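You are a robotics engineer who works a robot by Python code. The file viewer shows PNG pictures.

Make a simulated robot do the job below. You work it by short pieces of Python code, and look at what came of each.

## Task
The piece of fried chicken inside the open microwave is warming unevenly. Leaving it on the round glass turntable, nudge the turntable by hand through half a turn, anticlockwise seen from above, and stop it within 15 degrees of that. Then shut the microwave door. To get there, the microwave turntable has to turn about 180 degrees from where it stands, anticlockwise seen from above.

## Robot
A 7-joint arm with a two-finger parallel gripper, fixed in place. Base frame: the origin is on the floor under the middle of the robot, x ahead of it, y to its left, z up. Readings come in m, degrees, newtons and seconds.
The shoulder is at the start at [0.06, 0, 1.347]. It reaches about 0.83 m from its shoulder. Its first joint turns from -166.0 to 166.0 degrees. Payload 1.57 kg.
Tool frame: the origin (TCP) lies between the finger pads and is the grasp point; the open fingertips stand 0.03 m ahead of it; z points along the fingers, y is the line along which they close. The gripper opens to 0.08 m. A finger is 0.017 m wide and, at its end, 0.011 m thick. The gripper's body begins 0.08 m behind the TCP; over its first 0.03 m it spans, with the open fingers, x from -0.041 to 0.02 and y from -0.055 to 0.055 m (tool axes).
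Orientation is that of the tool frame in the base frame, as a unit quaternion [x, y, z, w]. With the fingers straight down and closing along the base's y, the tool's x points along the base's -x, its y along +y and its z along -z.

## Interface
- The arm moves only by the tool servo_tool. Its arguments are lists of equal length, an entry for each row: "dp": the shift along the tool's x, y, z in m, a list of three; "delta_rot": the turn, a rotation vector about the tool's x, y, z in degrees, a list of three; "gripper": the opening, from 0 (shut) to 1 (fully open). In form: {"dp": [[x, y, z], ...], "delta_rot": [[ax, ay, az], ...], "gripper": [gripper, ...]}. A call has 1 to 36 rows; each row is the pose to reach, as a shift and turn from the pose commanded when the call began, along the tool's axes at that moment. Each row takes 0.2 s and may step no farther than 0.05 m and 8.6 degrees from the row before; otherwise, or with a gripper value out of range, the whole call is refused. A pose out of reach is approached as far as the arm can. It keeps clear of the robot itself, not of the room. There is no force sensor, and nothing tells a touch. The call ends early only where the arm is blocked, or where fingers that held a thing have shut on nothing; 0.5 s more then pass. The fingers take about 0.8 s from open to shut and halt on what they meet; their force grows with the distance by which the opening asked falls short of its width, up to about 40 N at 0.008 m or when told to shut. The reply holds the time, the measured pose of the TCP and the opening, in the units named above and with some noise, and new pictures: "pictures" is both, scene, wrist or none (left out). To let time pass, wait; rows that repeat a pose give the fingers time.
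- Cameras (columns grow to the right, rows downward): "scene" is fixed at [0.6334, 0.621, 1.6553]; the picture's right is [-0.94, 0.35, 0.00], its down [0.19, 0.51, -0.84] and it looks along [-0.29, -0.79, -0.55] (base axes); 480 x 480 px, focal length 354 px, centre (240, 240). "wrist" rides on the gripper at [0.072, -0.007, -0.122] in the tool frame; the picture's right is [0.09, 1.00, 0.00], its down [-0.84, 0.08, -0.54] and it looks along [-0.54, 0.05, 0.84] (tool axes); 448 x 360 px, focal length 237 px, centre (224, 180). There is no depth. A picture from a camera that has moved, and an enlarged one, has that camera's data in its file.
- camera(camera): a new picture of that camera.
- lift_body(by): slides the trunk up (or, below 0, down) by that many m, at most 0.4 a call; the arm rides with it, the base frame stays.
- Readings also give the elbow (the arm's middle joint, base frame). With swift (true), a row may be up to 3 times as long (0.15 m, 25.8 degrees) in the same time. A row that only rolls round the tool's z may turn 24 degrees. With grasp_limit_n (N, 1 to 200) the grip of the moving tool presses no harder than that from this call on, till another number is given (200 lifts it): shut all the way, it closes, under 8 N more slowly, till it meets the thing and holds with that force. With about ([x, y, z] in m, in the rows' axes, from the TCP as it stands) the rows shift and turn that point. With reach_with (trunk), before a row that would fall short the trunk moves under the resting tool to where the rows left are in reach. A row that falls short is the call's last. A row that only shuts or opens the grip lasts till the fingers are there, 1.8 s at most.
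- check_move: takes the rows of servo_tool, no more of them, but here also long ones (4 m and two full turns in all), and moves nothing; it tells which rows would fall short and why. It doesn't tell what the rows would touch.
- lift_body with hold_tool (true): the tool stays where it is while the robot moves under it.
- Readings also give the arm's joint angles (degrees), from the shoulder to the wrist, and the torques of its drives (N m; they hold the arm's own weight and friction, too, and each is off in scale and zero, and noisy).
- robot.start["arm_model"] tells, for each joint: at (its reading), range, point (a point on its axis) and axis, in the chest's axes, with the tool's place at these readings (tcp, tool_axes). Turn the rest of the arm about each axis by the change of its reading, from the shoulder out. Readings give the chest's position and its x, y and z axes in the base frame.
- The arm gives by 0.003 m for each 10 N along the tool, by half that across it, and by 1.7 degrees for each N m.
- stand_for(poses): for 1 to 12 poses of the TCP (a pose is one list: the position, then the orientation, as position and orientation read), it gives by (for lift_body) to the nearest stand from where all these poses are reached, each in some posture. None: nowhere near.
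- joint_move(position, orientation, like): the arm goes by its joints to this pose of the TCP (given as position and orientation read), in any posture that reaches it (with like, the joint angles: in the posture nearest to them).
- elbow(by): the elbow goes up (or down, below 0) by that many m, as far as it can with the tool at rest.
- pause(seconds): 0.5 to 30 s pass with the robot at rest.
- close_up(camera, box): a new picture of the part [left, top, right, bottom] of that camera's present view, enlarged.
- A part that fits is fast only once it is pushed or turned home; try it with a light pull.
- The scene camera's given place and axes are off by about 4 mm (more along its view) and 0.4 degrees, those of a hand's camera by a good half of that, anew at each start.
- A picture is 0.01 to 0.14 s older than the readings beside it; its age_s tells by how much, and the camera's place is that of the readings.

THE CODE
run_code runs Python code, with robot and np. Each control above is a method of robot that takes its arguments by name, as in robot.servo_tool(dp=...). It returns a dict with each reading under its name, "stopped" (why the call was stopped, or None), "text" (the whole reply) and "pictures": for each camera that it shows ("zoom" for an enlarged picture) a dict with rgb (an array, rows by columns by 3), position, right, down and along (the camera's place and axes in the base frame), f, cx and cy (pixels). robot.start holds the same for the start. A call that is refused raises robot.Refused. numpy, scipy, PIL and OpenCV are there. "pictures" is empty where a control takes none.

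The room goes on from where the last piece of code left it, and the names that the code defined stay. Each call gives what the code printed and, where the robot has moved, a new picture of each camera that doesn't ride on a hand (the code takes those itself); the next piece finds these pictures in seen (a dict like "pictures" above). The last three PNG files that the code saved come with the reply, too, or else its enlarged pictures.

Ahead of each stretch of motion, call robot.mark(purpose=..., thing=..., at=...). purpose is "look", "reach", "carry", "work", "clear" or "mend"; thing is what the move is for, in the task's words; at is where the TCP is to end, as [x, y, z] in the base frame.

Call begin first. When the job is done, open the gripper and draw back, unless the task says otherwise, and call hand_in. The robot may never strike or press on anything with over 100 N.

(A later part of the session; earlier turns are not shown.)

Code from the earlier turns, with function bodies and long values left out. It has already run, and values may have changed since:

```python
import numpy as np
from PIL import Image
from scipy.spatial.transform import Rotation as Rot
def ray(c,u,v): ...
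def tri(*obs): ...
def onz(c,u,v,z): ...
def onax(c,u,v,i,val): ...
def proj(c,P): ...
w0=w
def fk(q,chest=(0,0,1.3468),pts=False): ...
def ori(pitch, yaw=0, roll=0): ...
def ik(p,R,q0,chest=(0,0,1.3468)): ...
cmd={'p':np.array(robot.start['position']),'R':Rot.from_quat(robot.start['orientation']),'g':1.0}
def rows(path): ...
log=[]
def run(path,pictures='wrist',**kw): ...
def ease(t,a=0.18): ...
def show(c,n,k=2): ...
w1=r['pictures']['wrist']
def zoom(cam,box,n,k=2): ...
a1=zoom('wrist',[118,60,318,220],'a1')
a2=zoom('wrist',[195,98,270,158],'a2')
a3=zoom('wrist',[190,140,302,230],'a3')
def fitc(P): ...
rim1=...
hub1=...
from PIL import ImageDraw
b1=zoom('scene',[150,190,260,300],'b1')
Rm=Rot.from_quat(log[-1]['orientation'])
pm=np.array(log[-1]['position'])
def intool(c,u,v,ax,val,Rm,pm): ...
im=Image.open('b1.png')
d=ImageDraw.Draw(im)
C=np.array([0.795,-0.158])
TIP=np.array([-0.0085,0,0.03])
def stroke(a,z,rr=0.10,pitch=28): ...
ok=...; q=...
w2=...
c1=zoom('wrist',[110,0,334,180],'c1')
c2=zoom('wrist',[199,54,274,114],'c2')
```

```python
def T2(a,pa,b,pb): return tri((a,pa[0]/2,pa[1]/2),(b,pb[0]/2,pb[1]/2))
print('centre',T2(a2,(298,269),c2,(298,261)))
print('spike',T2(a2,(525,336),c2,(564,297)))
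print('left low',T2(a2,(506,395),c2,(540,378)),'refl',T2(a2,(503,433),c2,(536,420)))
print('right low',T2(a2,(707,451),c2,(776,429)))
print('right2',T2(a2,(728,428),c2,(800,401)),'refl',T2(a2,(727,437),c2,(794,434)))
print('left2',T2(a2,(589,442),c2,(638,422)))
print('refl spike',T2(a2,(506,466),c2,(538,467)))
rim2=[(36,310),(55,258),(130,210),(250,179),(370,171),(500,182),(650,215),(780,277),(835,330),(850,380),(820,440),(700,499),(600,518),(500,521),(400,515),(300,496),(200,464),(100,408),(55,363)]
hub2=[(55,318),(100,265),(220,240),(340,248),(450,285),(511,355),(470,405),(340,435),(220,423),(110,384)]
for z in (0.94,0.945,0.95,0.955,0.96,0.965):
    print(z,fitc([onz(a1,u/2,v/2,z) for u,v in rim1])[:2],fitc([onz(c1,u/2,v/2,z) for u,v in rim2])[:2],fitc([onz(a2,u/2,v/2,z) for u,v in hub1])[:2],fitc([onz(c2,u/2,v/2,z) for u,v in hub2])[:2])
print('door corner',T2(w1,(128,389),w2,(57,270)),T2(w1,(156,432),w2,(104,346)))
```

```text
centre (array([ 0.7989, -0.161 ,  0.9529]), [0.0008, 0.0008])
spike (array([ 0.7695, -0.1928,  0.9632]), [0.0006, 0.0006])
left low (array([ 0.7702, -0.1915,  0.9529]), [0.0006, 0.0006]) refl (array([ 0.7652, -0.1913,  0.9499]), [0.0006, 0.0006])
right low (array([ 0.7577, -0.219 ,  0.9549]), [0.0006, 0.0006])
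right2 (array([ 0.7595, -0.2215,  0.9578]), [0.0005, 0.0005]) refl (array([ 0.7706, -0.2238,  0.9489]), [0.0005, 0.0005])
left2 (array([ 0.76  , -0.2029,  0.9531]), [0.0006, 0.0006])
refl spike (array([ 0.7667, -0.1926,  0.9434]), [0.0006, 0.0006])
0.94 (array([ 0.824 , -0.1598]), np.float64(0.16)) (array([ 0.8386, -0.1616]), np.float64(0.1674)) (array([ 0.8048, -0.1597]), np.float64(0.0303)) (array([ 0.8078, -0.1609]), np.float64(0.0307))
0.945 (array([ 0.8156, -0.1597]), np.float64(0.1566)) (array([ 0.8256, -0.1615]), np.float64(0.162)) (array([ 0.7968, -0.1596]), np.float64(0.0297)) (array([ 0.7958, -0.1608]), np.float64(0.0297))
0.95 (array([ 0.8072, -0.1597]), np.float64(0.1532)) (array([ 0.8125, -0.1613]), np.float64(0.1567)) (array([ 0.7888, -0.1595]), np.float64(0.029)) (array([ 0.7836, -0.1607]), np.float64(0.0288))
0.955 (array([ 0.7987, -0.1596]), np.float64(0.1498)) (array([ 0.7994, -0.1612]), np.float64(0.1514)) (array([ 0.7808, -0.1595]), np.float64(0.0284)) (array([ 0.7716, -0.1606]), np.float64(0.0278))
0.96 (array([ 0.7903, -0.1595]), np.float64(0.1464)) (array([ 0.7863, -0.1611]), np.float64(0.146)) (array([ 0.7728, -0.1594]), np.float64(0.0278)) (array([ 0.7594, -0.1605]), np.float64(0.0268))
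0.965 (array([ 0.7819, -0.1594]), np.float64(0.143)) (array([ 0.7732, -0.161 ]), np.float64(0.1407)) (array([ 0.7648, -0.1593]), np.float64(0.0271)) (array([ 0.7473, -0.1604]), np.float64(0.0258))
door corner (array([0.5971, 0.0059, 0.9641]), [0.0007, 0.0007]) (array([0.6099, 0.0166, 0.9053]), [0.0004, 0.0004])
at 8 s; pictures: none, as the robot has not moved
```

```python
from scipy.spatial.transform import Slerp
C=np.array([0.797,-0.158]);RR=0.105
pH,RH,_=stroke(92,0.966,RR)
tip0=cmd['p']+cmd['R'].apply(TIP);tip1=pH+RH.apply(TIP)
sl=Slerp([0,1],Rot.concatenate([cmd['R'],RH]))
N=13;path=[]
for i in range(1,N+1):
    t=ease(i/N,0.3);R=sl(t)
    tip=tip0+(tip1-tip0)*t
    p=tip-R.apply(TIP)
    path.append((p,R,max(0,1-i/6)))
    print(tip.round(3),'camtop',(p+R.apply([0.102,0,-0.138])).round(3),'low',(p+R.apply([-0.041,0,-0.08])).round(3))
ck=robot.check_move(**rows(path+[stroke(a,0.951,RR) for a in range(92,283,10)]))['text'];print(ck)
robot.mark(purpose='reach',thing='microwave turntable',at=pH.round(4).tolist())
r=run(path)
w3=r['pictures']['wrist'];show(w3,'w3')
print(proj(w3,[0.772,-0.208,0.957]),proj(w3,[0.797,-0.159,0.953]))
```

```text
[ 0.561 -0.163  0.985] camtop [ 0.42  -0.164  1.129] low [ 0.447 -0.164  0.977]
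[ 0.571 -0.159  0.984] camtop [ 0.432 -0.16   1.13 ] low [ 0.456 -0.16   0.977]
[ 0.587 -0.151  0.983] camtop [ 0.451 -0.154  1.131] low [ 0.473 -0.154  0.978]
[ 0.611 -0.14   0.981] camtop [ 0.479 -0.145  1.133] low [ 0.496 -0.145  0.979]
[ 0.637 -0.127  0.979] camtop [ 0.509 -0.135  1.135] low [ 0.522 -0.135  0.981]
[ 0.663 -0.115  0.977] camtop [ 0.54  -0.125  1.136] low [ 0.548 -0.126  0.982]
[ 0.688 -0.103  0.975] camtop [ 0.571 -0.115  1.138] low [ 0.575 -0.116  0.983]
[ 0.714 -0.091  0.973] camtop [ 0.603 -0.105  1.139] low [ 0.601 -0.106  0.985]
[ 0.74  -0.078  0.97 ] camtop [ 0.634 -0.094  1.14 ] low [ 0.628 -0.096  0.986]
[ 0.763 -0.067  0.968] camtop [ 0.662 -0.085  1.141] low [ 0.652 -0.087  0.987]
[ 0.78  -0.059  0.967] camtop [ 0.683 -0.078  1.142] low [ 0.669 -0.081  0.988]
[ 0.79  -0.055  0.966] camtop [ 0.695 -0.074  1.142] low [ 0.68  -0.077  0.989]
[ 0.793 -0.053  0.966] camtop [ 0.699 -0.073  1.142] low [ 0.683 -0.076  0.989]
would fall short: row 33 (row 33: the arm is stretched; short by 0.009 m and 1.0 degrees; the last pose is in reach with the trunk moved by -0.05 m; with reach_with the robot looks for a place from which the rows are in reach)
clock: 10.8
position: [0.7719, -0.0563, 0.9875]
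orientation: [0.853, 0.088, 0.512, -0.052]
opening: 0.0
joint angles: [40.0, 77.8, -105.9, 58.1, 45.4, -11.4, -134.3]
joint torques: [0.71, 12.53, 5.02, 0.79, -0.25, 0.4, 0.01]
elbow: [0.3041, -0.1645, 1.1943]
joints allow a turn about the tool's z of: [360.0, -170.0]
trunk travel left (down, up): [-0.642, 0.348]
chest position: [-0.0002, 0.0017, 1.2659]
chest axes: [[1.0, 0.0, 0.0], [0.0, 1.0, -0.0001], [0.0, 0.0001, 1.0]]
stopped None err [ 0.0006  0.0013 -0.0001] [-0.09  0.04  0.04]
[438.53219989 251.85904112] [361.59176503 202.90841287]
at 11 s; pictures: scene, w3.png
```

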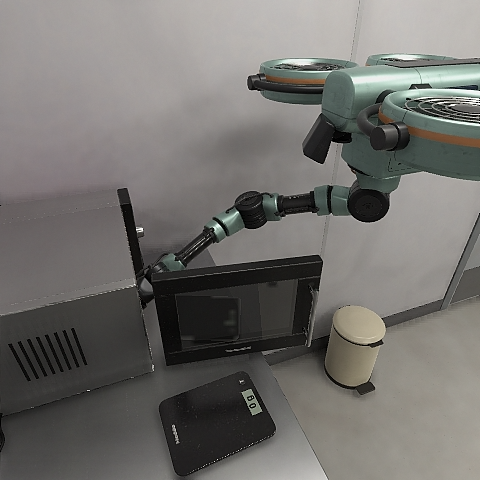

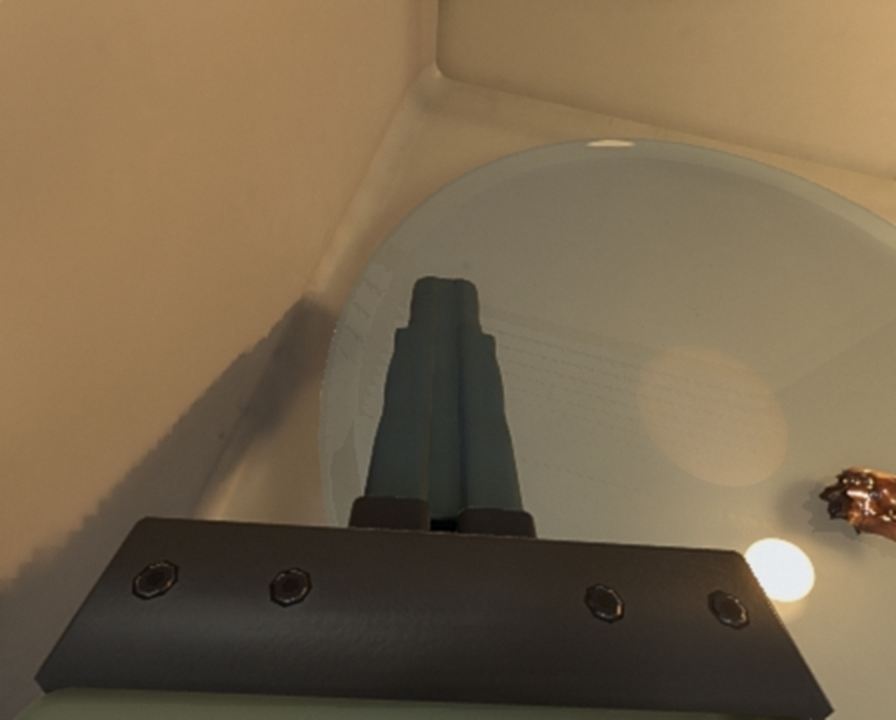

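```python
d1=zoom('wrist',[310,160,448,271],'d1')
d2=zoom('wrist',[373,220,448,280],'d2')
d3=zoom('wrist',[320,173,395,233],'d3')
rim3=[(333,520),(319,430),(335,330),(390,236),(470,172),(550,145),(620,139),(720,151),(820,187),(890,230)]
for z in (0.95,0.955,0.96,0.965):
    print(z,fitc([onz(w3,u/2,v/2,z) for u,v in rim3]))
Rm=Rot.from_quat(log[-1]['orientation']);pm=np.array(log[-1]['position'])
print(intool(w3,445/2,278/2,0,0.0085,Rm,pm))
```

```text
d1 (360, 448, 3) 769.0 -278.5 64.9
d2 (360, 448, 3) 1416.3 -890.0 -238.1
d3 (360, 448, 3) 1416.3 -573.4 42.6
0.95 (array([ 0.8038, -0.1612]), np.float64(0.1525), np.float64(0.001))
0.955 (array([ 0.8005, -0.1581]), np.float64(0.1477), np.float64(0.001))
0.96 (array([ 0.7972, -0.155 ]), np.float64(0.1429), np.float64(0.0009))
0.965 (array([ 0.7939, -0.1519]), np.float64(0.1381), np.float64(0.0009))
[ 0.0085 -0.0029  0.0301]
at 11 s; pictures: d1.png, d2.png, d3.png
```

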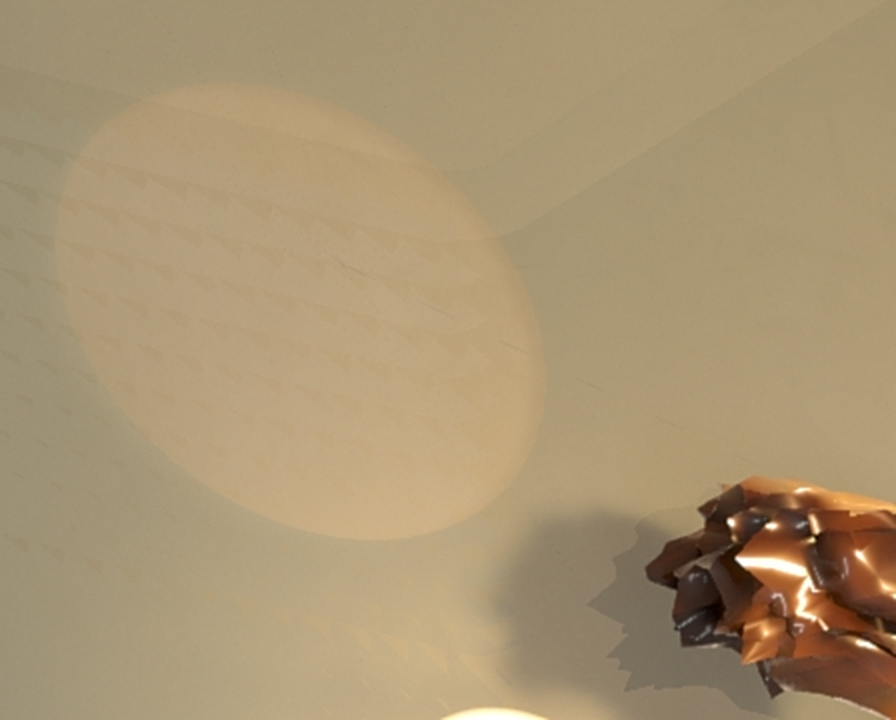

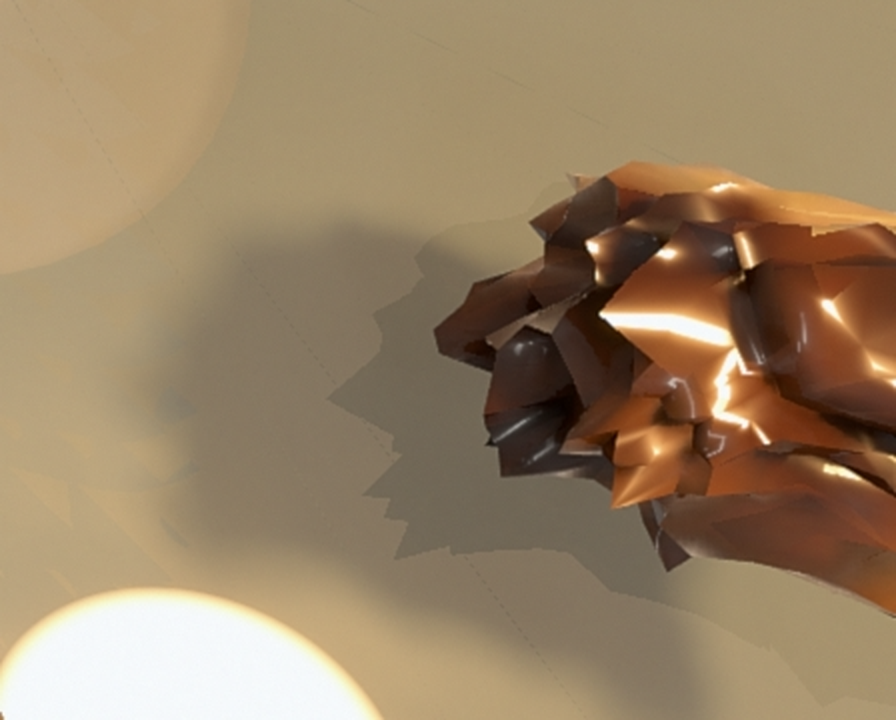

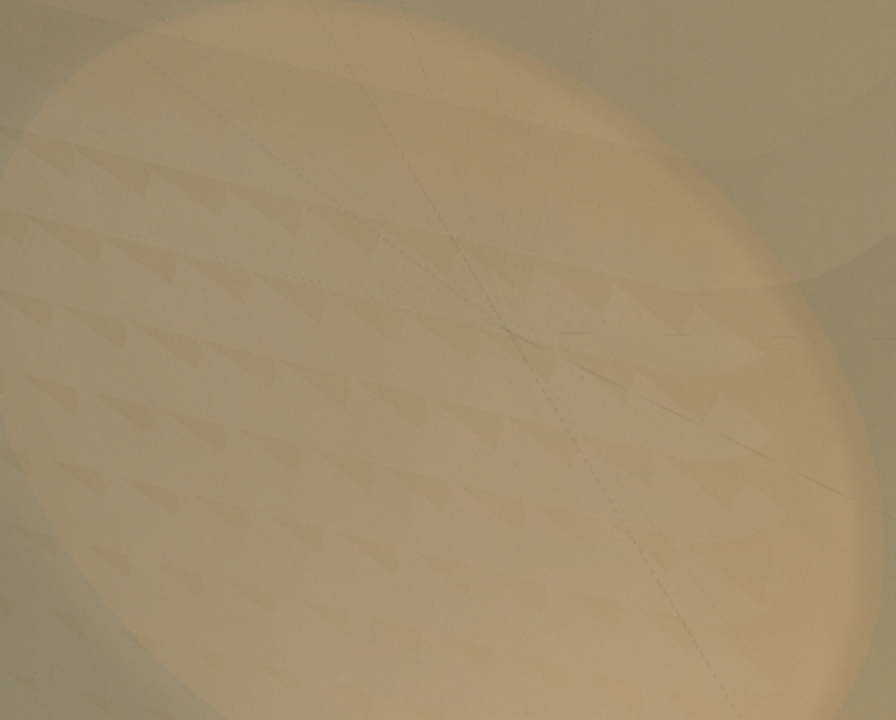

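```python
def cor(c,dy=0.0025):
    c=dict(c);c['position']=np.array(c['position'])+np.array(c['right'])*dy;return c
def TN(*a,dy=0.0025): return tri(*[(cor(c,dy),p[0]/2,p[1]/2) for c,p in a])
for dy in (0,0.0025):
    print('centre',TN((a2,(298,269)),(c2,(298,261)),(d3,(509,331)),dy=dy))
    print('spike',TN((a2,(525,336)),(c2,(564,297)),(d2,(600,315)),dy=dy))
    print('refl',TN((a2,(506,466)),(c2,(538,467)),(d2,(328,399)),dy=dy))
    print('left2',TN((a2,(589,442)),(c2,(638,422)),(d2,(669,572)),dy=dy))
tq=[robot.camera(camera='wrist') for i in range(3)]
print(tq[0]['text'])
```

```text
centre (array([ 0.8001, -0.1609,  0.9521]), [0.0006, 0.001, 0.0004])
spike (array([ 0.7704, -0.1929,  0.9627]), [0.0006, 0.0007, 0.0001])
refl (array([ 0.7702, -0.193 ,  0.9416]), [0.0008, 0.0005, 0.0003])
left2 (array([ 0.7608, -0.203 ,  0.9527]), [0.0006, 0.0006, 0.0001])
centre (array([ 0.8008, -0.1634,  0.9521]), [0.0006, 0.001, 0.0004])
spike (array([ 0.771 , -0.1954,  0.9627]), [0.0006, 0.0006, 0.0])
refl (array([ 0.7708, -0.1956,  0.9415]), [0.0009, 0.0005, 0.0004])
left2 (array([ 0.7614, -0.2056,  0.9527]), [0.0007, 0.0006, 0.0002])
taken
at 11 s; pictures: none, as the robot has not moved
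```

```python
C=np.array([0.7997,-0.1632]);RR=0.104;A0=87;ZC=0.9505
def line(pa,Ra,pb,Rb,N,g=0,a=0.3):
    sl=Slerp([0,1],Rot.concatenate([Ra,Rb]))
    return [(pa+(pb-pa)*ease(i/N,a),sl(min(1,ease(i/N,a))),g) for i in range(1,N+1)]
pS,RS,_=stroke(A0,ZC,RR)
path=line(cmd['p'],cmd['R'],pS,RS,4)
print(robot.check_move(**rows(path+[stroke(a,ZC,RR) for a in range(A0,A0+187,6)]))['text'])
robot.mark(purpose='reach',thing='microwave turntable',at=pS.round(4).tolist())
r=run(path)
w4=r['pictures']['wrist'];show(w4,'w4')
def jac(q):
    q=np.array(q,float);p0,R0=fk(q);J=[]
    for i in range(7):
        qq=q.copy();qq[i]+=0.01;p,R=fk(qq);J.append(((p+R@TIP)-(p0+R0@TIP))/np.radians(0.01))
    return np.array(J)
J=jac(r['joint angles']);dt=np.array(r['joint torques'])-log[-2]['joint torques']
print(J.round(2),dt,-np.linalg.lstsq(J,dt,rcond=None)[0])
```

```text
every row is in reach
clock: 11.9
position: [0.7823, -0.0627, 0.9736]
orientation: [0.85, 0.096, 0.515, -0.058]
opening: 0.0
joint angles: [33.8, 81.4, -118.8, 48.4, 56.9, -0.8, -133.3]
joint torques: [1.59, 10.46, 3.01, -1.16, -0.17, -0.51, 0.01]
elbow: [0.3199, -0.1419, 1.2075]
joints allow a turn about the tool's z of: [360.0, -200.0]
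trunk travel left (down, up): [-0.642, 0.348]
chest position: [-0.0011, 0.0002, 1.2672]
chest axes: [[1.0, 0.0, 0.0007], [0.0, 1.0, -0.0004], [-0.0007, 0.0004, 1.0]]
stopped None err [-0.0009  0.0015  0.0015] [ 0.08 -0.41  0.41]
[[-0.06 -0.75  0.  ]
 [ 0.26 -0.18  0.65]
 [ 0.17  0.15  0.36]
 [-0.16  0.52 -0.13]
 [-0.    0.01 -0.  ]
 [ 0.04  0.2   0.15]
 [-0.    0.01  0.  ]] [ 0.88 -2.07 -2.01 -1.95  0.08 -0.91  0.  ] [-11.56222879   2.19176335   8.65714509]
at 12 s; pictures: scene, w4.png
```

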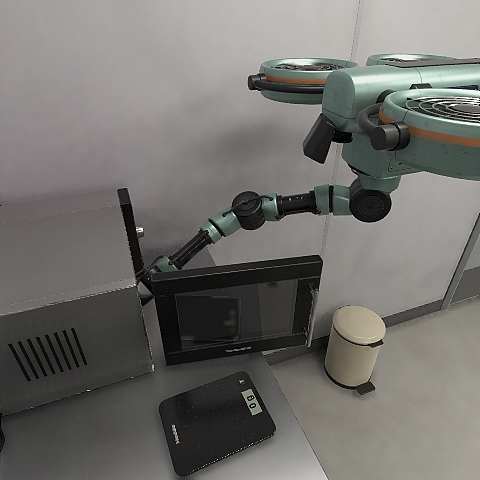

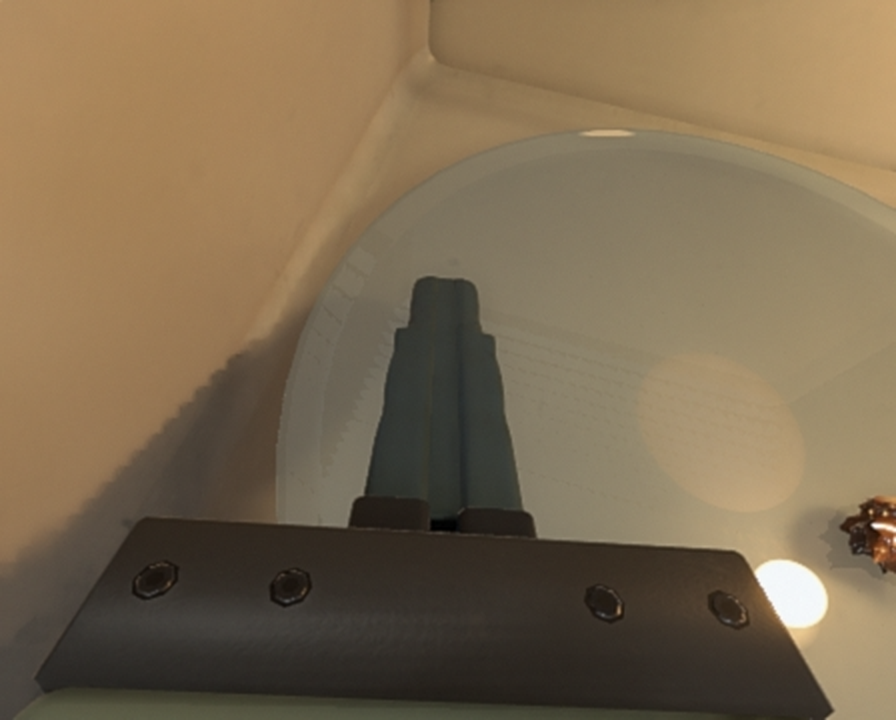

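```python
def arc(a0,a1,N,z=None): return [stroke(a0+(a1-a0)*ease(i/N,0.2),ZC if z is None else z,RR) for i in range(1,N+1)]
path=arc(A0,A0+90,16)
robot.mark(purpose='work',thing='microwave turntable',at=path[-1][0].round(4).tolist())
r=run(path)
w5=r['pictures']['wrist'];show(w5,'w5')
C3=np.array([0.8008,-0.1634,0])
def turned(P,a): return Rot.from_euler('z',a,degrees=True).apply(np.array(P)-C3)+C3
CH=np.array([0.772,-0.210,0.958])
u,v=proj(cor(w5),turned(CH,90));print(u,v)
e1=zoom('wrist',[int(u-37),int(v-30),int(u-37)+75,int(v-30)+60],'e1')
```

```text
clock: 15.4
position: [0.6727, -0.1555, 0.9729]
orientation: [0.856, -0.008, 0.517, 0.004]
opening: 0.0
joint angles: [68.0, 61.5, -94.5, 86.1, 20.8, -30.3, -132.4]
joint torques: [0.21, 7.65, 3.64, 1.49, -0.08, -0.27, -0.03]
elbow: [0.1873, -0.2325, 1.123]
joints allow a turn about the tool's z of: [360.0, -140.0]
trunk travel left (down, up): [-0.642, 0.348]
chest position: [0.0001, 0.0, 1.268]
chest axes: [[1.0, 0.0, 0.0005], [0.0, 1.0, -0.0001], [-0.0005, 0.0001, 1.0]]
stopped None err [-0.0007  0.0017  0.0008] [ 0.08 -0.26  0.51]
260.84965368453373 38.20866078505486
e1 (360, 448, 3) 1416.3 6.0 1028.2
at 15 s; pictures: scene, w5.png, e1.png
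```

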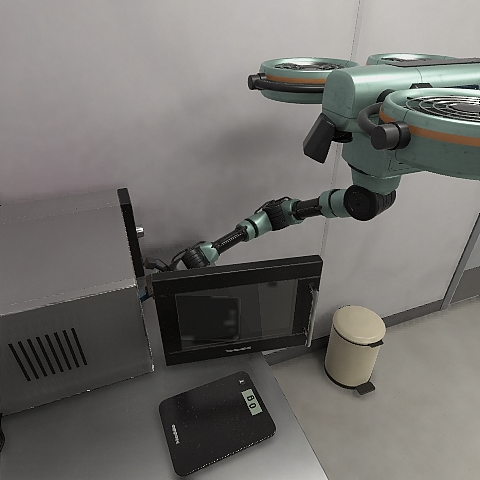

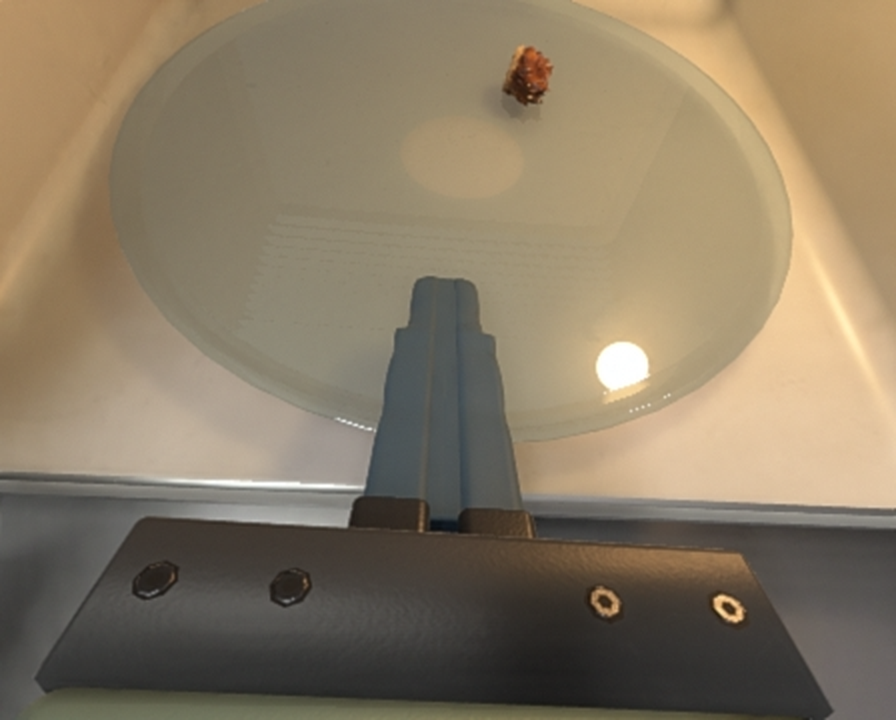

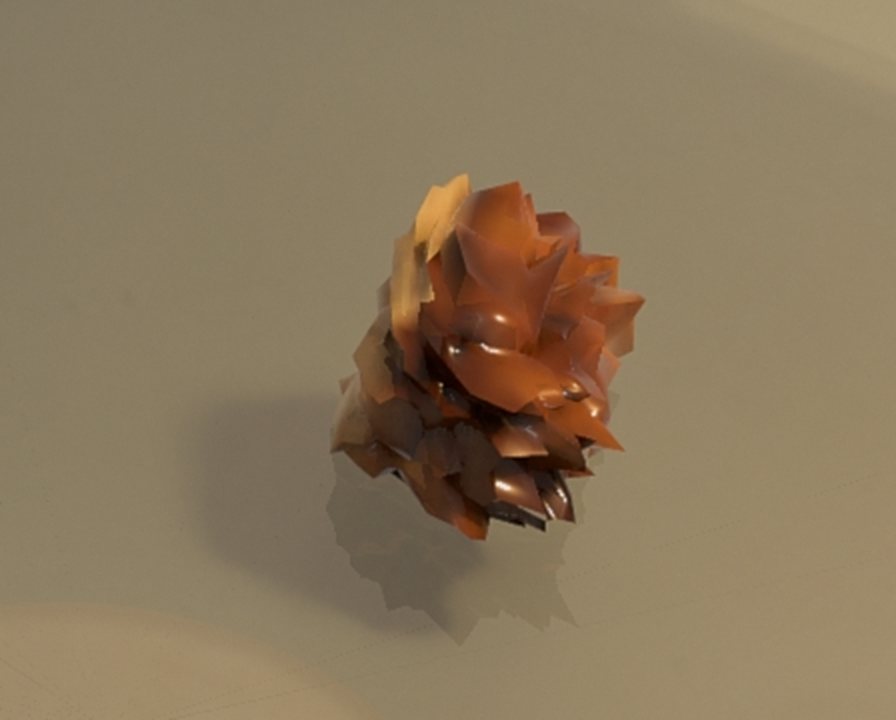

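```python
def ang(P): return np.degrees(np.arctan2(P[1]-C3[1],P[0]-C3[0])),np.hypot(P[1]-C3[1],P[0]-C3[0])
print(ang(CH),ang(onz(cor(w5),263.5,37.5,0.96)),'refl spike',ang([0.7708,-0.1956]),ang(onz(cor(e1),461/2,646/2,0.9415)))
path=arc(A0+90,A0+183,17)
print(robot.check_move(**rows(path))['text'])
robot.mark(purpose='work',thing='microwave turntable',at=path[-1][0].round(4).tolist())
r=run(path)
w6=r['pictures']['wrist'];show(w6,'w6')
u,v=proj(cor(w6),turned(CH,180));print(u,v)
l=max(0,int(u-37));t=max(0,int(v-30))
f1=zoom('wrist',[l,t,l+75,t+60],'f1')
```

```text
(np.float64(-121.71713287928415), np.float64(0.05478138369920932)) (np.float64(-34.741784198370276), np.float64(0.05439751832574724)) refl spike (np.float64(-132.97430562187725), np.float64(0.044009544419364256)) (np.float64(-44.99999999999993), np.float64(0.045820519420888356))
every row is in reach
clock: 19.2
position: [0.7778, -0.2612, 0.9727]
orientation: [0.848, -0.117, 0.512, 0.069]
opening: 0.0
joint angles: [36.4, 71.5, -91.9, 28.4, 46.6, -13.5, -140.4]
joint torques: [0.32, 11.56, 2.94, 0.67, -0.15, 0.06, 0.09]
elbow: [0.3067, -0.1448, 1.1696]
joints allow a turn about the tool's z of: [360.0, -110.0]
trunk travel left (down, up): [-0.642, 0.348]
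chest position: [-0.0001, 0.0011, 1.2672]
chest axes: [[1.0, 0.0, 0.0004], [0.0, 1.0, -0.0002], [-0.0004, 0.0002, 1.0]]
stopped None err [-0.0003 -0.0002  0.0006] [ 0.09 -0.26  0.38]
-10.691969749731328 154.47253129689292
f1 (360, 448, 3) 1416.3 1338.0 335.3
at 19 s; pictures: scene, w6.png, f1.png
```

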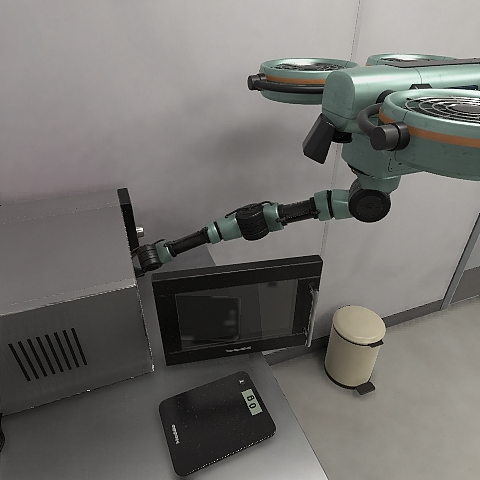

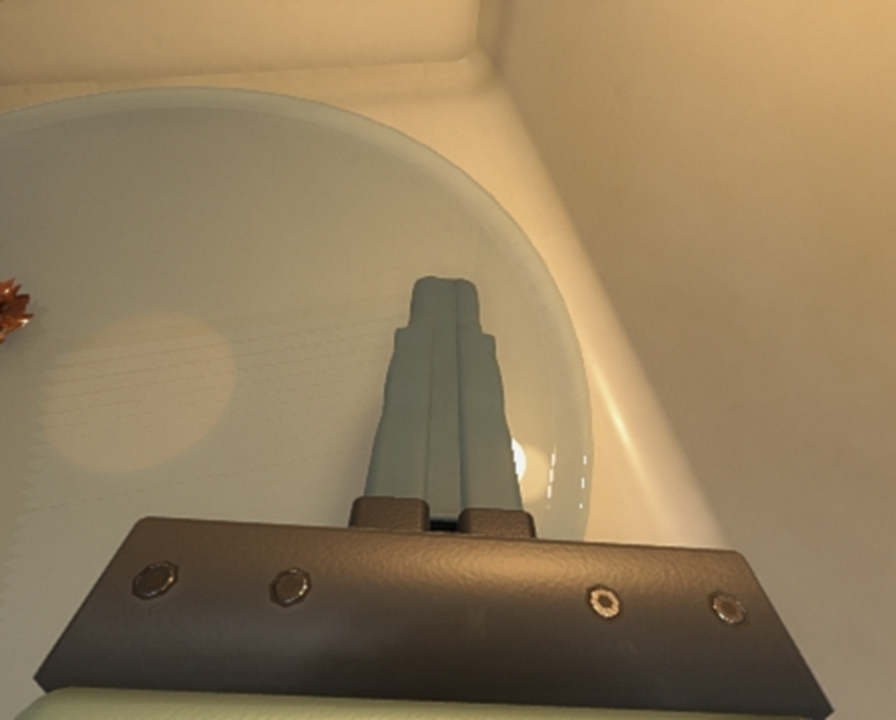

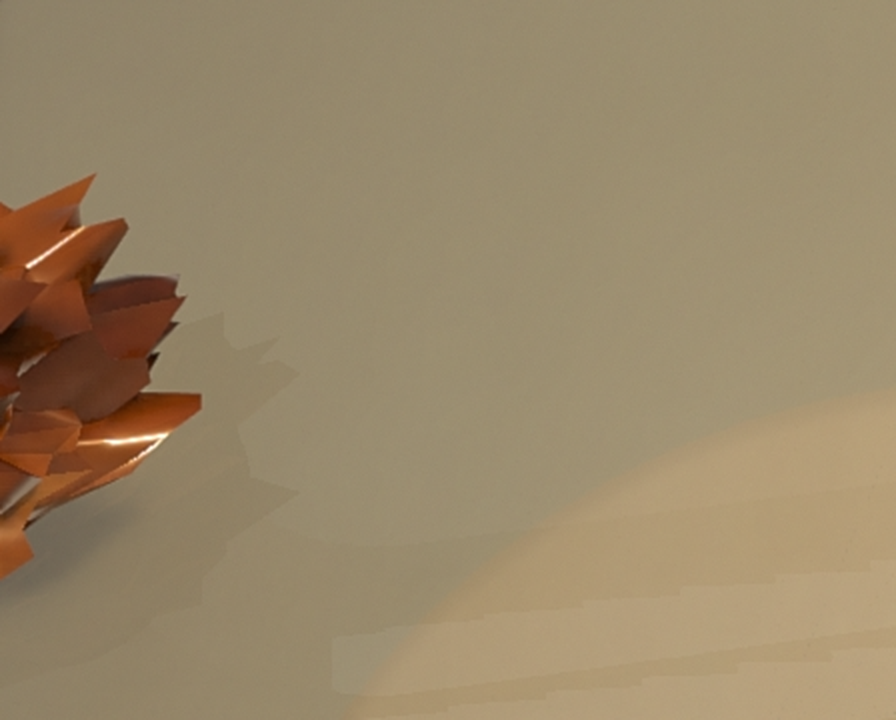

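```python
a_now=ang(onz(cor(f1),126/2,220/2,0.9627));print(a_now,ang(onz(cor(f1),299/2,373/2,0.9415)),'turn',a_now[0]+132.9)
if abs(a_now[0]+132.9-180)<7:
    from scipy.interpolate import PchipInterpolator
    def spline(pts,N,a=0.25):
        pts=np.array(pts);s=np.r_[0,np.cumsum(np.linalg.norm(np.diff(pts,axis=0),axis=1))];s/=s[-1]
        f=PchipInterpolator(s,pts);return [(min(1,ease(i/N,a)),f(min(1,ease(i/N,a)))) for i in range(1,N+1)]
    tip0=cmd['p']+cmd['R'].apply(TIP)
    sl=Slerp([0,0.06,1],Rot.concatenate([cmd['R'],cmd['R'],ori(28,-6)]))
    path=[]
    for t,tip in spline([tip0,tip0+[0,0,0.009],tip0+[-0.02,0.007,0.018],[0.70,-0.228,0.975],[0.63,-0.198,0.992],[0.575,-0.175,1.035]],15,0.35):
        R=sl(t);p=tip-R.apply(TIP);path.append((p,R,0))
        print(tip.round(3),'camtop',(p+R.apply([0.102,0,-0.138])).round(3))
    robot.mark(purpose='clear',thing='microwave turntable',at=path[-1][0].round(4).tolist())
    r=run(path)
    w7=r['pictures']['wrist'];show(w7,'w7')
    u,v=proj(cor(w7),turned(CH,180));print(u,v)
    l=max(0,int(u-22));t=max(0,int(v-22))
    g1=zoom('wrist',[l,t,l+75,t+60],'g1')
```

```text
(np.float64(44.38204174889672), np.float64(0.04589389937671458)) (np.float64(43.703246424183696), np.float64(0.05311732297471323)) turn 177.28204174889672
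[ 0.8   -0.267  0.954] camtop [ 0.707 -0.241  1.13 ]
[ 0.8   -0.267  0.96 ] camtop [ 0.707 -0.241  1.137]
[ 0.789 -0.263  0.966] camtop [ 0.696 -0.237  1.143]
[ 0.771 -0.257  0.97 ] camtop [ 0.677 -0.232  1.146]
[ 0.749 -0.248  0.972] camtop [ 0.655 -0.225  1.148]
[ 0.723 -0.238  0.973] camtop [ 0.629 -0.216  1.149]
[ 0.697 -0.227  0.975] camtop [ 0.603 -0.207  1.152]
[ 0.672 -0.216  0.98 ] camtop [ 0.577 -0.198  1.156]
[ 0.647 -0.205  0.986] camtop [ 0.552 -0.189  1.163]
[ 0.624 -0.195  0.995] camtop [ 0.528 -0.181  1.171]
[ 0.605 -0.188  1.006] camtop [ 0.51  -0.175  1.183]
[ 0.592 -0.182  1.018] camtop [ 0.496 -0.17   1.194]
[ 0.582 -0.178  1.027] camtop [ 0.486 -0.167  1.204]
[ 0.577 -0.176  1.033] camtop [ 0.481 -0.165  1.209]
[ 0.575 -0.175  1.035] camtop [ 0.479 -0.165  1.211]
clock: 22.5
position: [0.5519, -0.1707, 1.056]
orientation: [0.856, -0.047, 0.514, 0.027]
opening: 0.0
joint angles: [91.8, 67.7, -98.4, 121.2, 22.0, -47.8, -127.1]
joint torques: [0.86, 7.65, 5.67, 2.92, -0.47, 0.31, 0.02]
elbow: [0.083, -0.278, 1.1507]
joints allow a turn about the tool's z of: [360.0, -120.0]
trunk travel left (down, up): [-0.642, 0.348]
chest position: [0.0001, -0.0008, 1.2684]
chest axes: [[1.0, 0.0, 0.0], [0.0, 1.0, 0.0], [0.0, 0.0, 1.0]]
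stopped None err [-0.0007  0.0019 -0.0006] [ 0.12  0.03 -0.21]
168.75645699327387 48.527702030288594
g1 (360, 448, 3) 1416.3 465.9 920.7
at 23 s; pictures: scene, w7.png, g1.png
```

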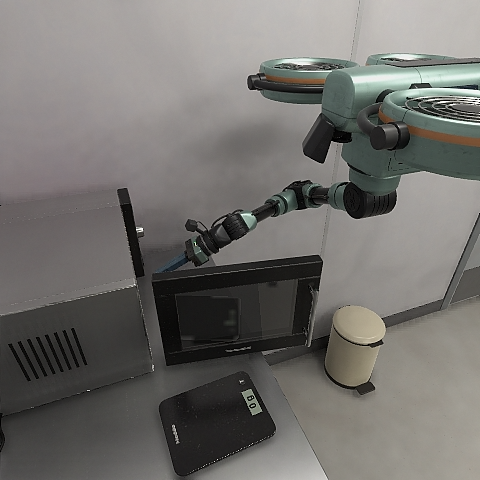

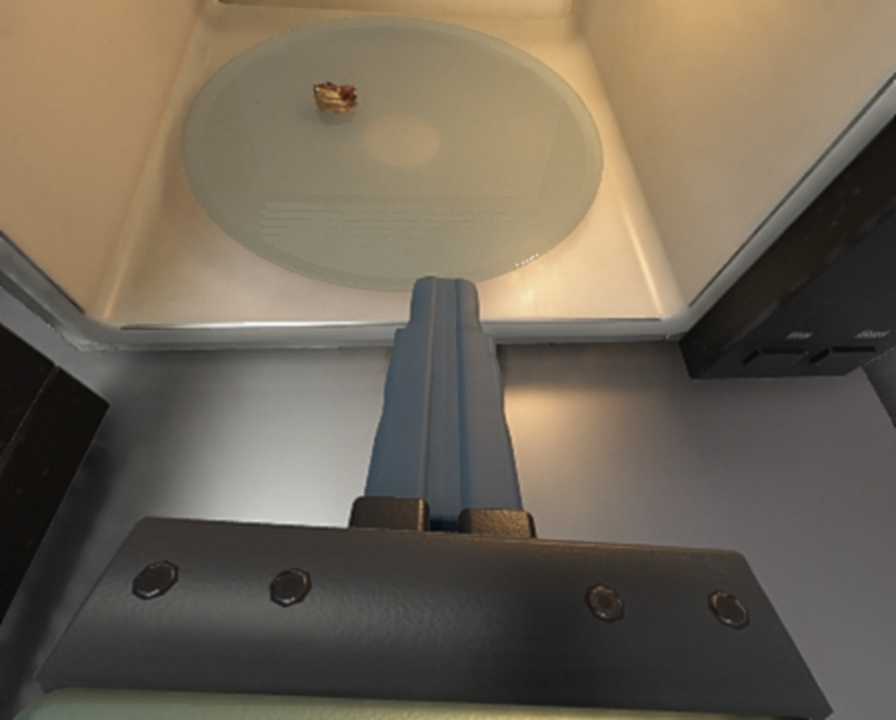

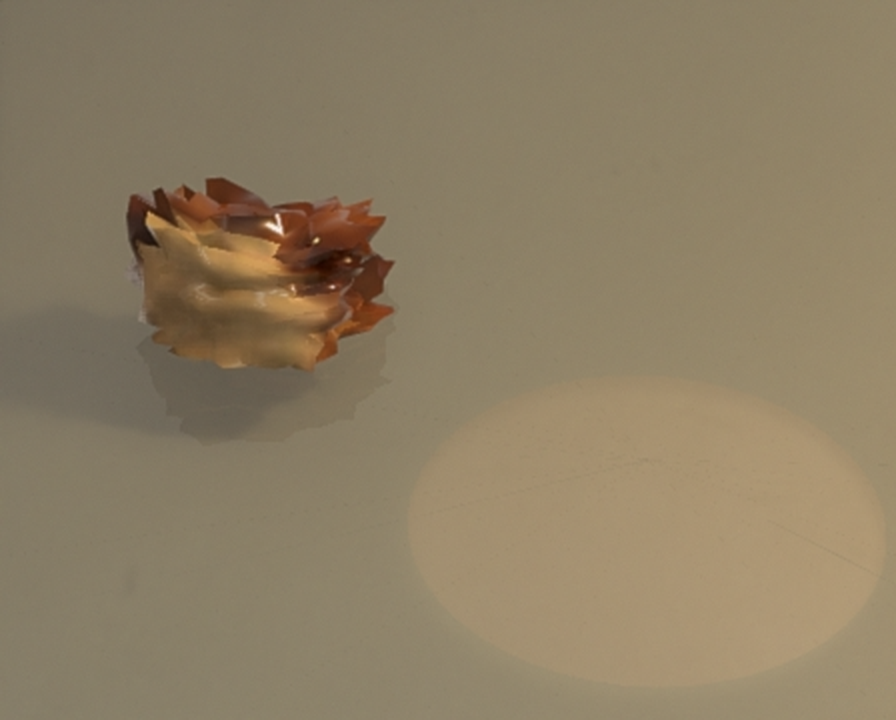

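```python
cc=onz(cor(g1),650/2,460/2,0.9521);sp=onz(cor(g1),386/2,217/2,0.9627);print(cc,sp,'turn',np.degrees(np.arctan2(*(sp-cc)[1::-1]))+132.97)
print('door inner bottom corner',TN((w1,(156,432)),(w2,(104,346)),(w7,(109,404))),TN((w1,(128,389)),(w2,(57,270)),(w7,(56,366))))
print('panel BL',TN((w2,(760,387)),(w7,(691,378)),(w0,(480,461))))
h1=zoom('scene',[110,250,190,330],'h1')
h2=zoom('scene',[270,240,350,320],'h2')
h3=zoom('scene',[120,320,200,400],'h3')
```

```text
[ 0.803  -0.1636  0.9521] [ 0.8341 -0.1312  0.9627] turn 179.14282062959307
door inner bottom corner (array([0.6034, 0.0082, 0.9131]), [0.0013, 0.0009, 0.0008]) (array([0.6009, 0.0069, 0.961 ]), [0.0012, 0.0007, 0.0007])
panel BL (array([ 0.6034, -0.3418,  0.9215]), [0.0009, 0.0028, 0.0019])
h1 (480, 480, 3) 2124.1 780.0 -60.0
h2 (480, 480, 3) 2124.1 -180.0 0.0
h3 (480, 480, 3) 2124.1 720.0 -480.0
at 23 s; pictures: h1.png, h2.png, h3.png
```

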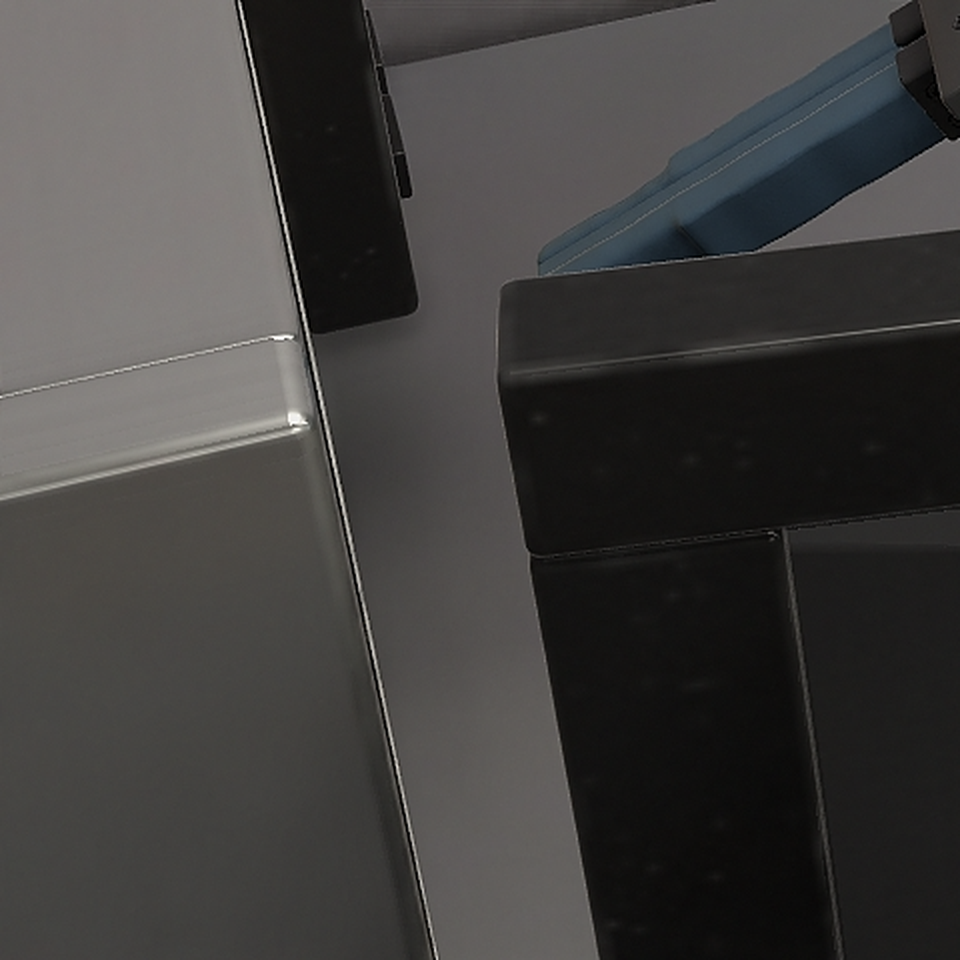

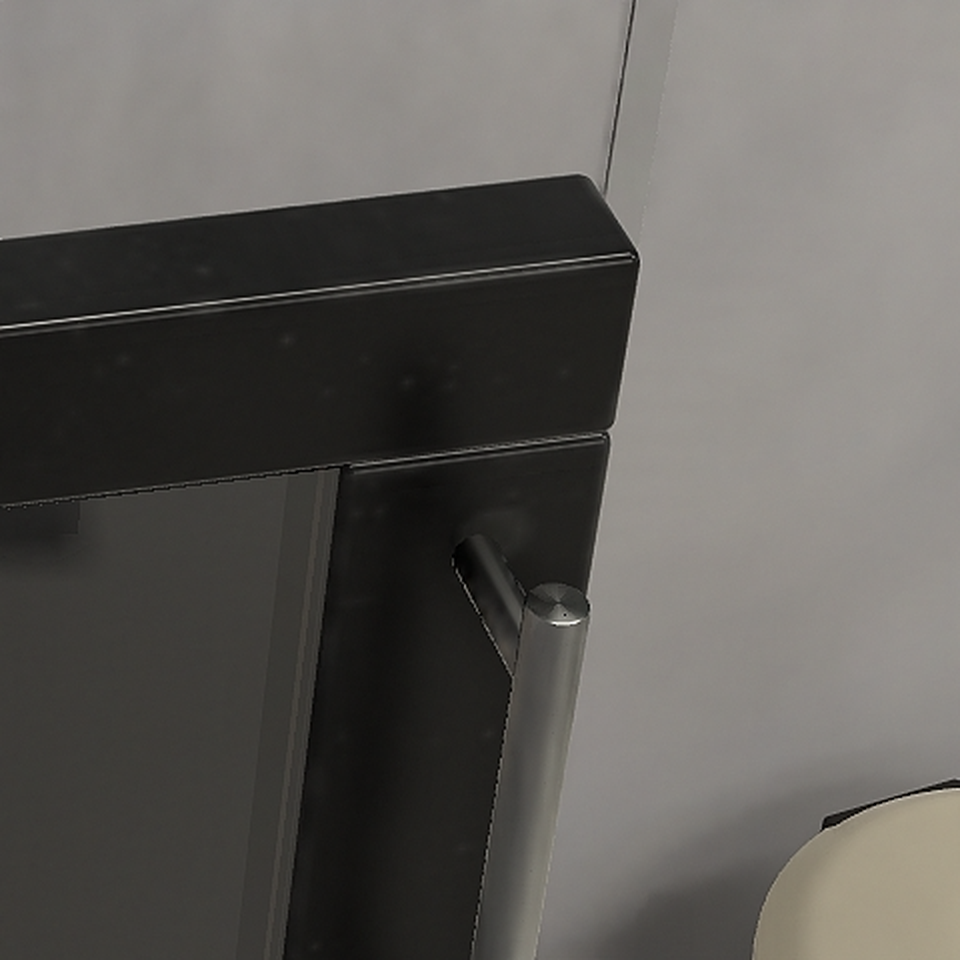

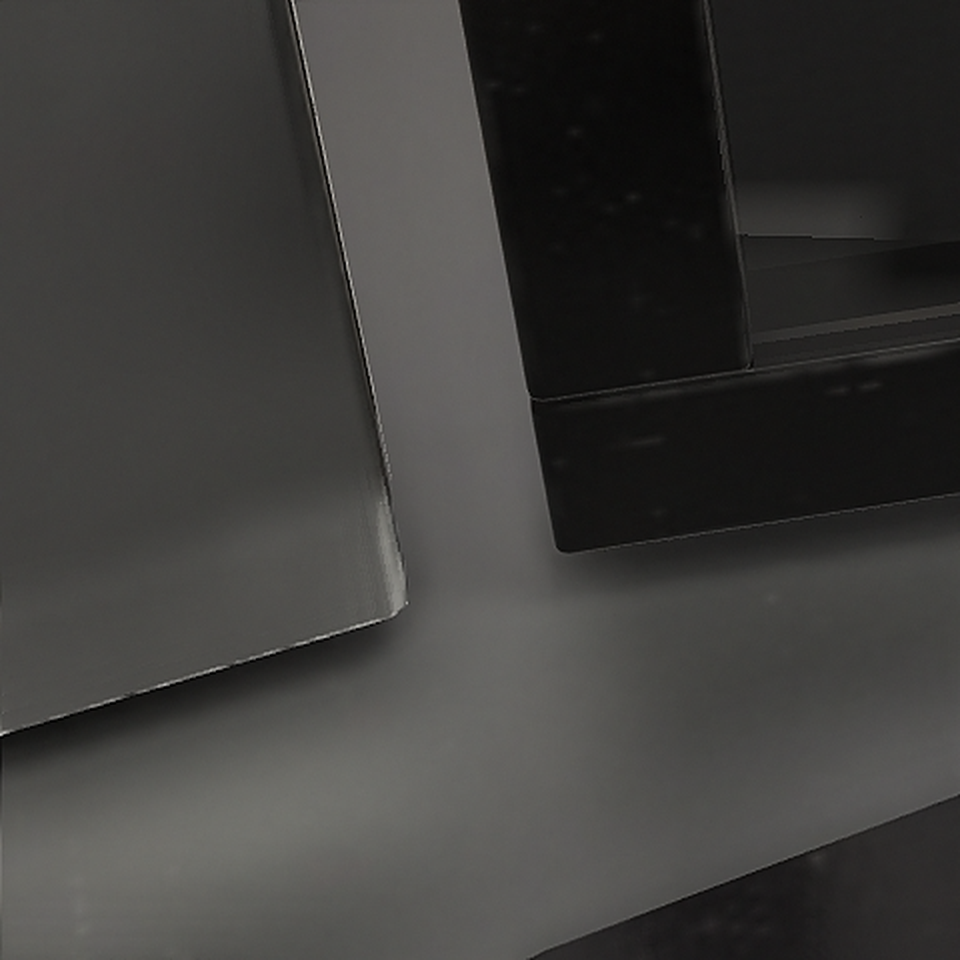

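```python
for z in (1.185,1.19): print([onz(c,u/2,v/2,z) for c,u,v in ((h1,500,282),(h1,497,378),(h2,587,173),(h2,640,258))])
print(onax(h1,530/2,556/2,1,0.033))
H=np.array([0.605,0.031]);TIP2=np.array([0.0085,0,0.03]);RD=0.27;ZD=1.158
def door(th,z=ZD):
    s=np.clip(th/108,0,1)
    R=ori(55+15*s,-12+2*s)
    t=np.radians(th);tip=np.r_[H+RD*np.array([-np.sin(t),-np.cos(t)]),z]
    return (tip-R.apply(TIP2),R,0)
def approach(p0,R0,N=16):
    pD,RDo,_=door(108);t1=pD+RDo.apply(TIP2);t0=p0+R0.apply(TIP2)
    sl=Slerp([0,0.85,1],Rot.concatenate([R0,RDo,RDo]))
    pts=[t0,[t1[0]+0.05,t1[1]-0.07,1.24],[t1[0]+0.01,t1[1]-0.018,1.228],[t1[0],t1[1],1.195],t1]
    return [(tip-sl(t).apply(TIP2),sl(t),0) for t,tip in spline(pts,N,0.35)]
q=np.array(log[-1]['joint angles']);ch=(0,0,1.467);worst=0
for i,(p,R,g) in enumerate(approach(cmd['p']+[0,0,0.2],cmd['R'])+[door(t) for t in range(108,-1,-9)]):
    q,e=ik(p,R,q,ch);worst=max(worst,e)
    if i%2==0: print(q.round(0),round(e,1),fk(q,ch,True)[2][[3,5]].round(2).tolist())
if worst<1:
    robot.mark(purpose='reach',thing='microwave door',at=(cmd['p']+[0,0,0.2]).round(4).tolist())
    r=robot.lift_body(by=0.2);print(r['text']);log.append(r)
    cmd['p']=cmd['p']+[0,0,0.2];print(cmd['p'])
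    print(robot.check_move(**rows(approach(cmd['p'],cmd['R'])+[door(t) for t in range(108,-1,-9)]))['text'])
    w8=robot.camera(camera='wrist')['pictures']['wrist'];show(w8,'w8')
```

```text
[array([0.6034, 0.0017, 1.185 ]), array([0.6079, 0.0281, 1.185 ]), array([0.2339, 0.0645, 1.185 ]), array([0.2389, 0.0916, 1.185 ])]
[array([0.6037, 0.0082, 1.19  ]), array([0.6082, 0.0344, 1.19  ]), array([0.2381, 0.0704, 1.19  ]), array([0.243 , 0.0972, 1.19  ])]
[0.6079 0.033  1.1484]
[  92.   68.  -98.  122.   23.  -48. -127.] 0.0 [[0.08, -0.28, 1.35], [0.35, -0.15, 1.36]]
[  92.   69.  -98.  127.   24.  -55. -125.] 0.0 [[0.08, -0.28, 1.36], [0.34, -0.13, 1.38]]
[  89.   71.  -97.  136.   29.  -69. -121.] 0.0 [[0.1, -0.28, 1.36], [0.32, -0.08, 1.4]]
[  79.   72.  -94.  145.   37.  -88. -111.] 0.0 [[0.14, -0.27, 1.37], [0.29, -0.02, 1.43]]
[  63.   71.  -88.  147.   49. -106.  -98.] 4.8 [[0.22, -0.24, 1.37], [0.28, 0.04, 1.45]]
[  45.   71.  -85.  147.   60. -115.  -79.] 1.8 [[0.28, -0.18, 1.37], [0.26, 0.11, 1.46]]
[  41.   68.  -93.  145.   54. -113.  -74.] 0.0 [[0.29, -0.16, 1.35], [0.25, 0.13, 1.43]]
[  43.   67. -100.  144.   48. -109.  -75.] 0.0 [[0.28, -0.16, 1.35], [0.25, 0.13, 1.4]]
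[  43.   67. -101.  144.   48. -108.  -75.] 0.0 [[0.28, -0.17, 1.34], [0.25, 0.13, 1.39]]
[  61.   73. -106.  147.   49. -100.  -84.] 16.9 [[0.22, -0.23, 1.37], [0.27, 0.06, 1.39]]
[  86.   80. -109.  147.   49.  -83. -105.] 18.2 [[0.11, -0.29, 1.41], [0.27, -0.04, 1.39]]
[ 100.   84. -110.  144.   46.  -69. -117.] 0.0 [[0.04, -0.3, 1.43], [0.26, -0.1, 1.38]]
[  97.   85. -107.  129.   52.  -60. -127.] 0.0 [[0.05, -0.3, 1.43], [0.31, -0.16, 1.37]]
[  88.   84. -104.  111.   56.  -55. -134.] 0.0 [[0.1, -0.3, 1.43], [0.38, -0.2, 1.37]]
[  75.   82. -101.   93.   59.  -51. -139.] 0.0 [[0.17, -0.28, 1.42], [0.46, -0.21, 1.36]]
at 23 s; pictures: none, as the robot has not moved
```

```python
RD=0.255
def door(th,z=ZD):
    s=np.clip(th/108,0,1)
    R=ori(58+20*min(1,s*1.3),-12+2*s)
    t=np.radians(th);tip=np.r_[H+RD*np.array([-np.sin(t),-np.cos(t)]),z]
    return (tip-R.apply(TIP2),R,0)
q=np.array(log[-1]['joint angles']);ch=(0,0,1.477);worst=0
for i,(p,R,g) in enumerate(approach(cmd['p']+[0,0,0.21],cmd['R'])+[door(t) for t in range(108,-1,-9)]):
    q,e=ik(p,R,q,ch);worst=max(worst,e)
    if i%2==0: print(q.round(0),round(e,1),fk(q,ch,True)[2][[3,5]].round(2).tolist())
if worst<1:
    robot.mark(purpose='reach',thing='microwave door',at=(cmd['p']+[0,0,0.21]).round(4).tolist())
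    r=robot.lift_body(by=0.21);print(r['text']);log.append(r)
    cmd['p']=cmd['p']+[0,0,0.21];print(cmd['p'])
    print(robot.check_move(**rows(approach(cmd['p'],cmd['R'])+[door(t) for t in range(108,-1,-9)]))['text'])
    w8=robot.camera(camera='wrist')['pictures']['wrist'];show(w8,'w8')
```

```text
[  92.   68.  -98.  122.   23.  -48. -127.] 0.0 [[0.08, -0.28, 1.36], [0.35, -0.15, 1.37]]
[  91.   70.  -98.  127.   26.  -56. -125.] 0.0 [[0.09, -0.28, 1.37], [0.34, -0.13, 1.39]]
[  87.   72.  -96.  135.   32.  -70. -121.] 0.0 [[0.11, -0.28, 1.38], [0.33, -0.08, 1.42]]
[  77.   74.  -92.  141.   43.  -87. -111.] 0.0 [[0.16, -0.27, 1.39], [0.31, -0.02, 1.45]]
[  63.   74.  -87.  143.   55. -101.  -99.] 0.0 [[0.22, -0.24, 1.4], [0.31, 0.04, 1.47]]
[  48.   72.  -84.  140.   67. -109.  -85.] 0.0 [[0.27, -0.19, 1.39], [0.3, 0.1, 1.47]]
[  44.   69.  -91.  138.   63. -107.  -82.] 0.0 [[0.28, -0.17, 1.37], [0.3, 0.12, 1.44]]
[  46.   67.  -97.  136.   57. -104.  -83.] 0.0 [[0.27, -0.18, 1.36], [0.3, 0.12, 1.41]]
[  46.   67.  -97.  136.   57. -103.  -83.] 0.0 [[0.27, -0.18, 1.36], [0.3, 0.12, 1.41]]
[  66.   71. -102.  144.   57.  -98.  -93.] 0.0 [[0.2, -0.24, 1.37], [0.29, 0.04, 1.41]]
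[  84.   76. -104.  144.   56.  -89. -108.] 0.0 [[0.12, -0.28, 1.4], [0.29, -0.03, 1.4]]
[  92.   78. -103.  136.   56.  -79. -122.] 0.0 [[0.08, -0.29, 1.41], [0.31, -0.1, 1.4]]
[  92.   78. -101.  123.   57.  -71. -132.] 0.0 [[0.08, -0.29, 1.41], [0.35, -0.15, 1.39]]
[  84.   77.  -98.  108.   57.  -65. -139.] 0.0 [[0.12, -0.29, 1.41], [0.4, -0.19, 1.38]]
[  73.   76.  -95.   91.   57.  -59. -142.] 0.0 [[0.18, -0.27, 1.4], [0.47, -0.19, 1.37]]
clock: 25.4
position: [0.5528, -0.1716, 1.2649]
orientation: [0.856, -0.048, 0.514, 0.027]
opening: 0.0
joint angles: [91.8, 67.2, -98.4, 120.9, 21.8, -47.8, -127.6]
joint torques: [0.73, 7.07, 5.97, 3.05, -0.57, 0.28, -0.07]
elbow: [0.0806, -0.2746, 1.3548]
trunk travel left (down, up): [-0.852, 0.138]
chest position: [0.0003, 0.0011, 1.4769]
chest axes: [[1.0, 0.0, -0.0001], [0.0, 1.0, 0.0], [0.0001, 0.0, 1.0]]
[ 0.55262533 -0.17264833  1.2665892 ]
every row is in reach
at 25 s; pictures: scene, w8.png
```

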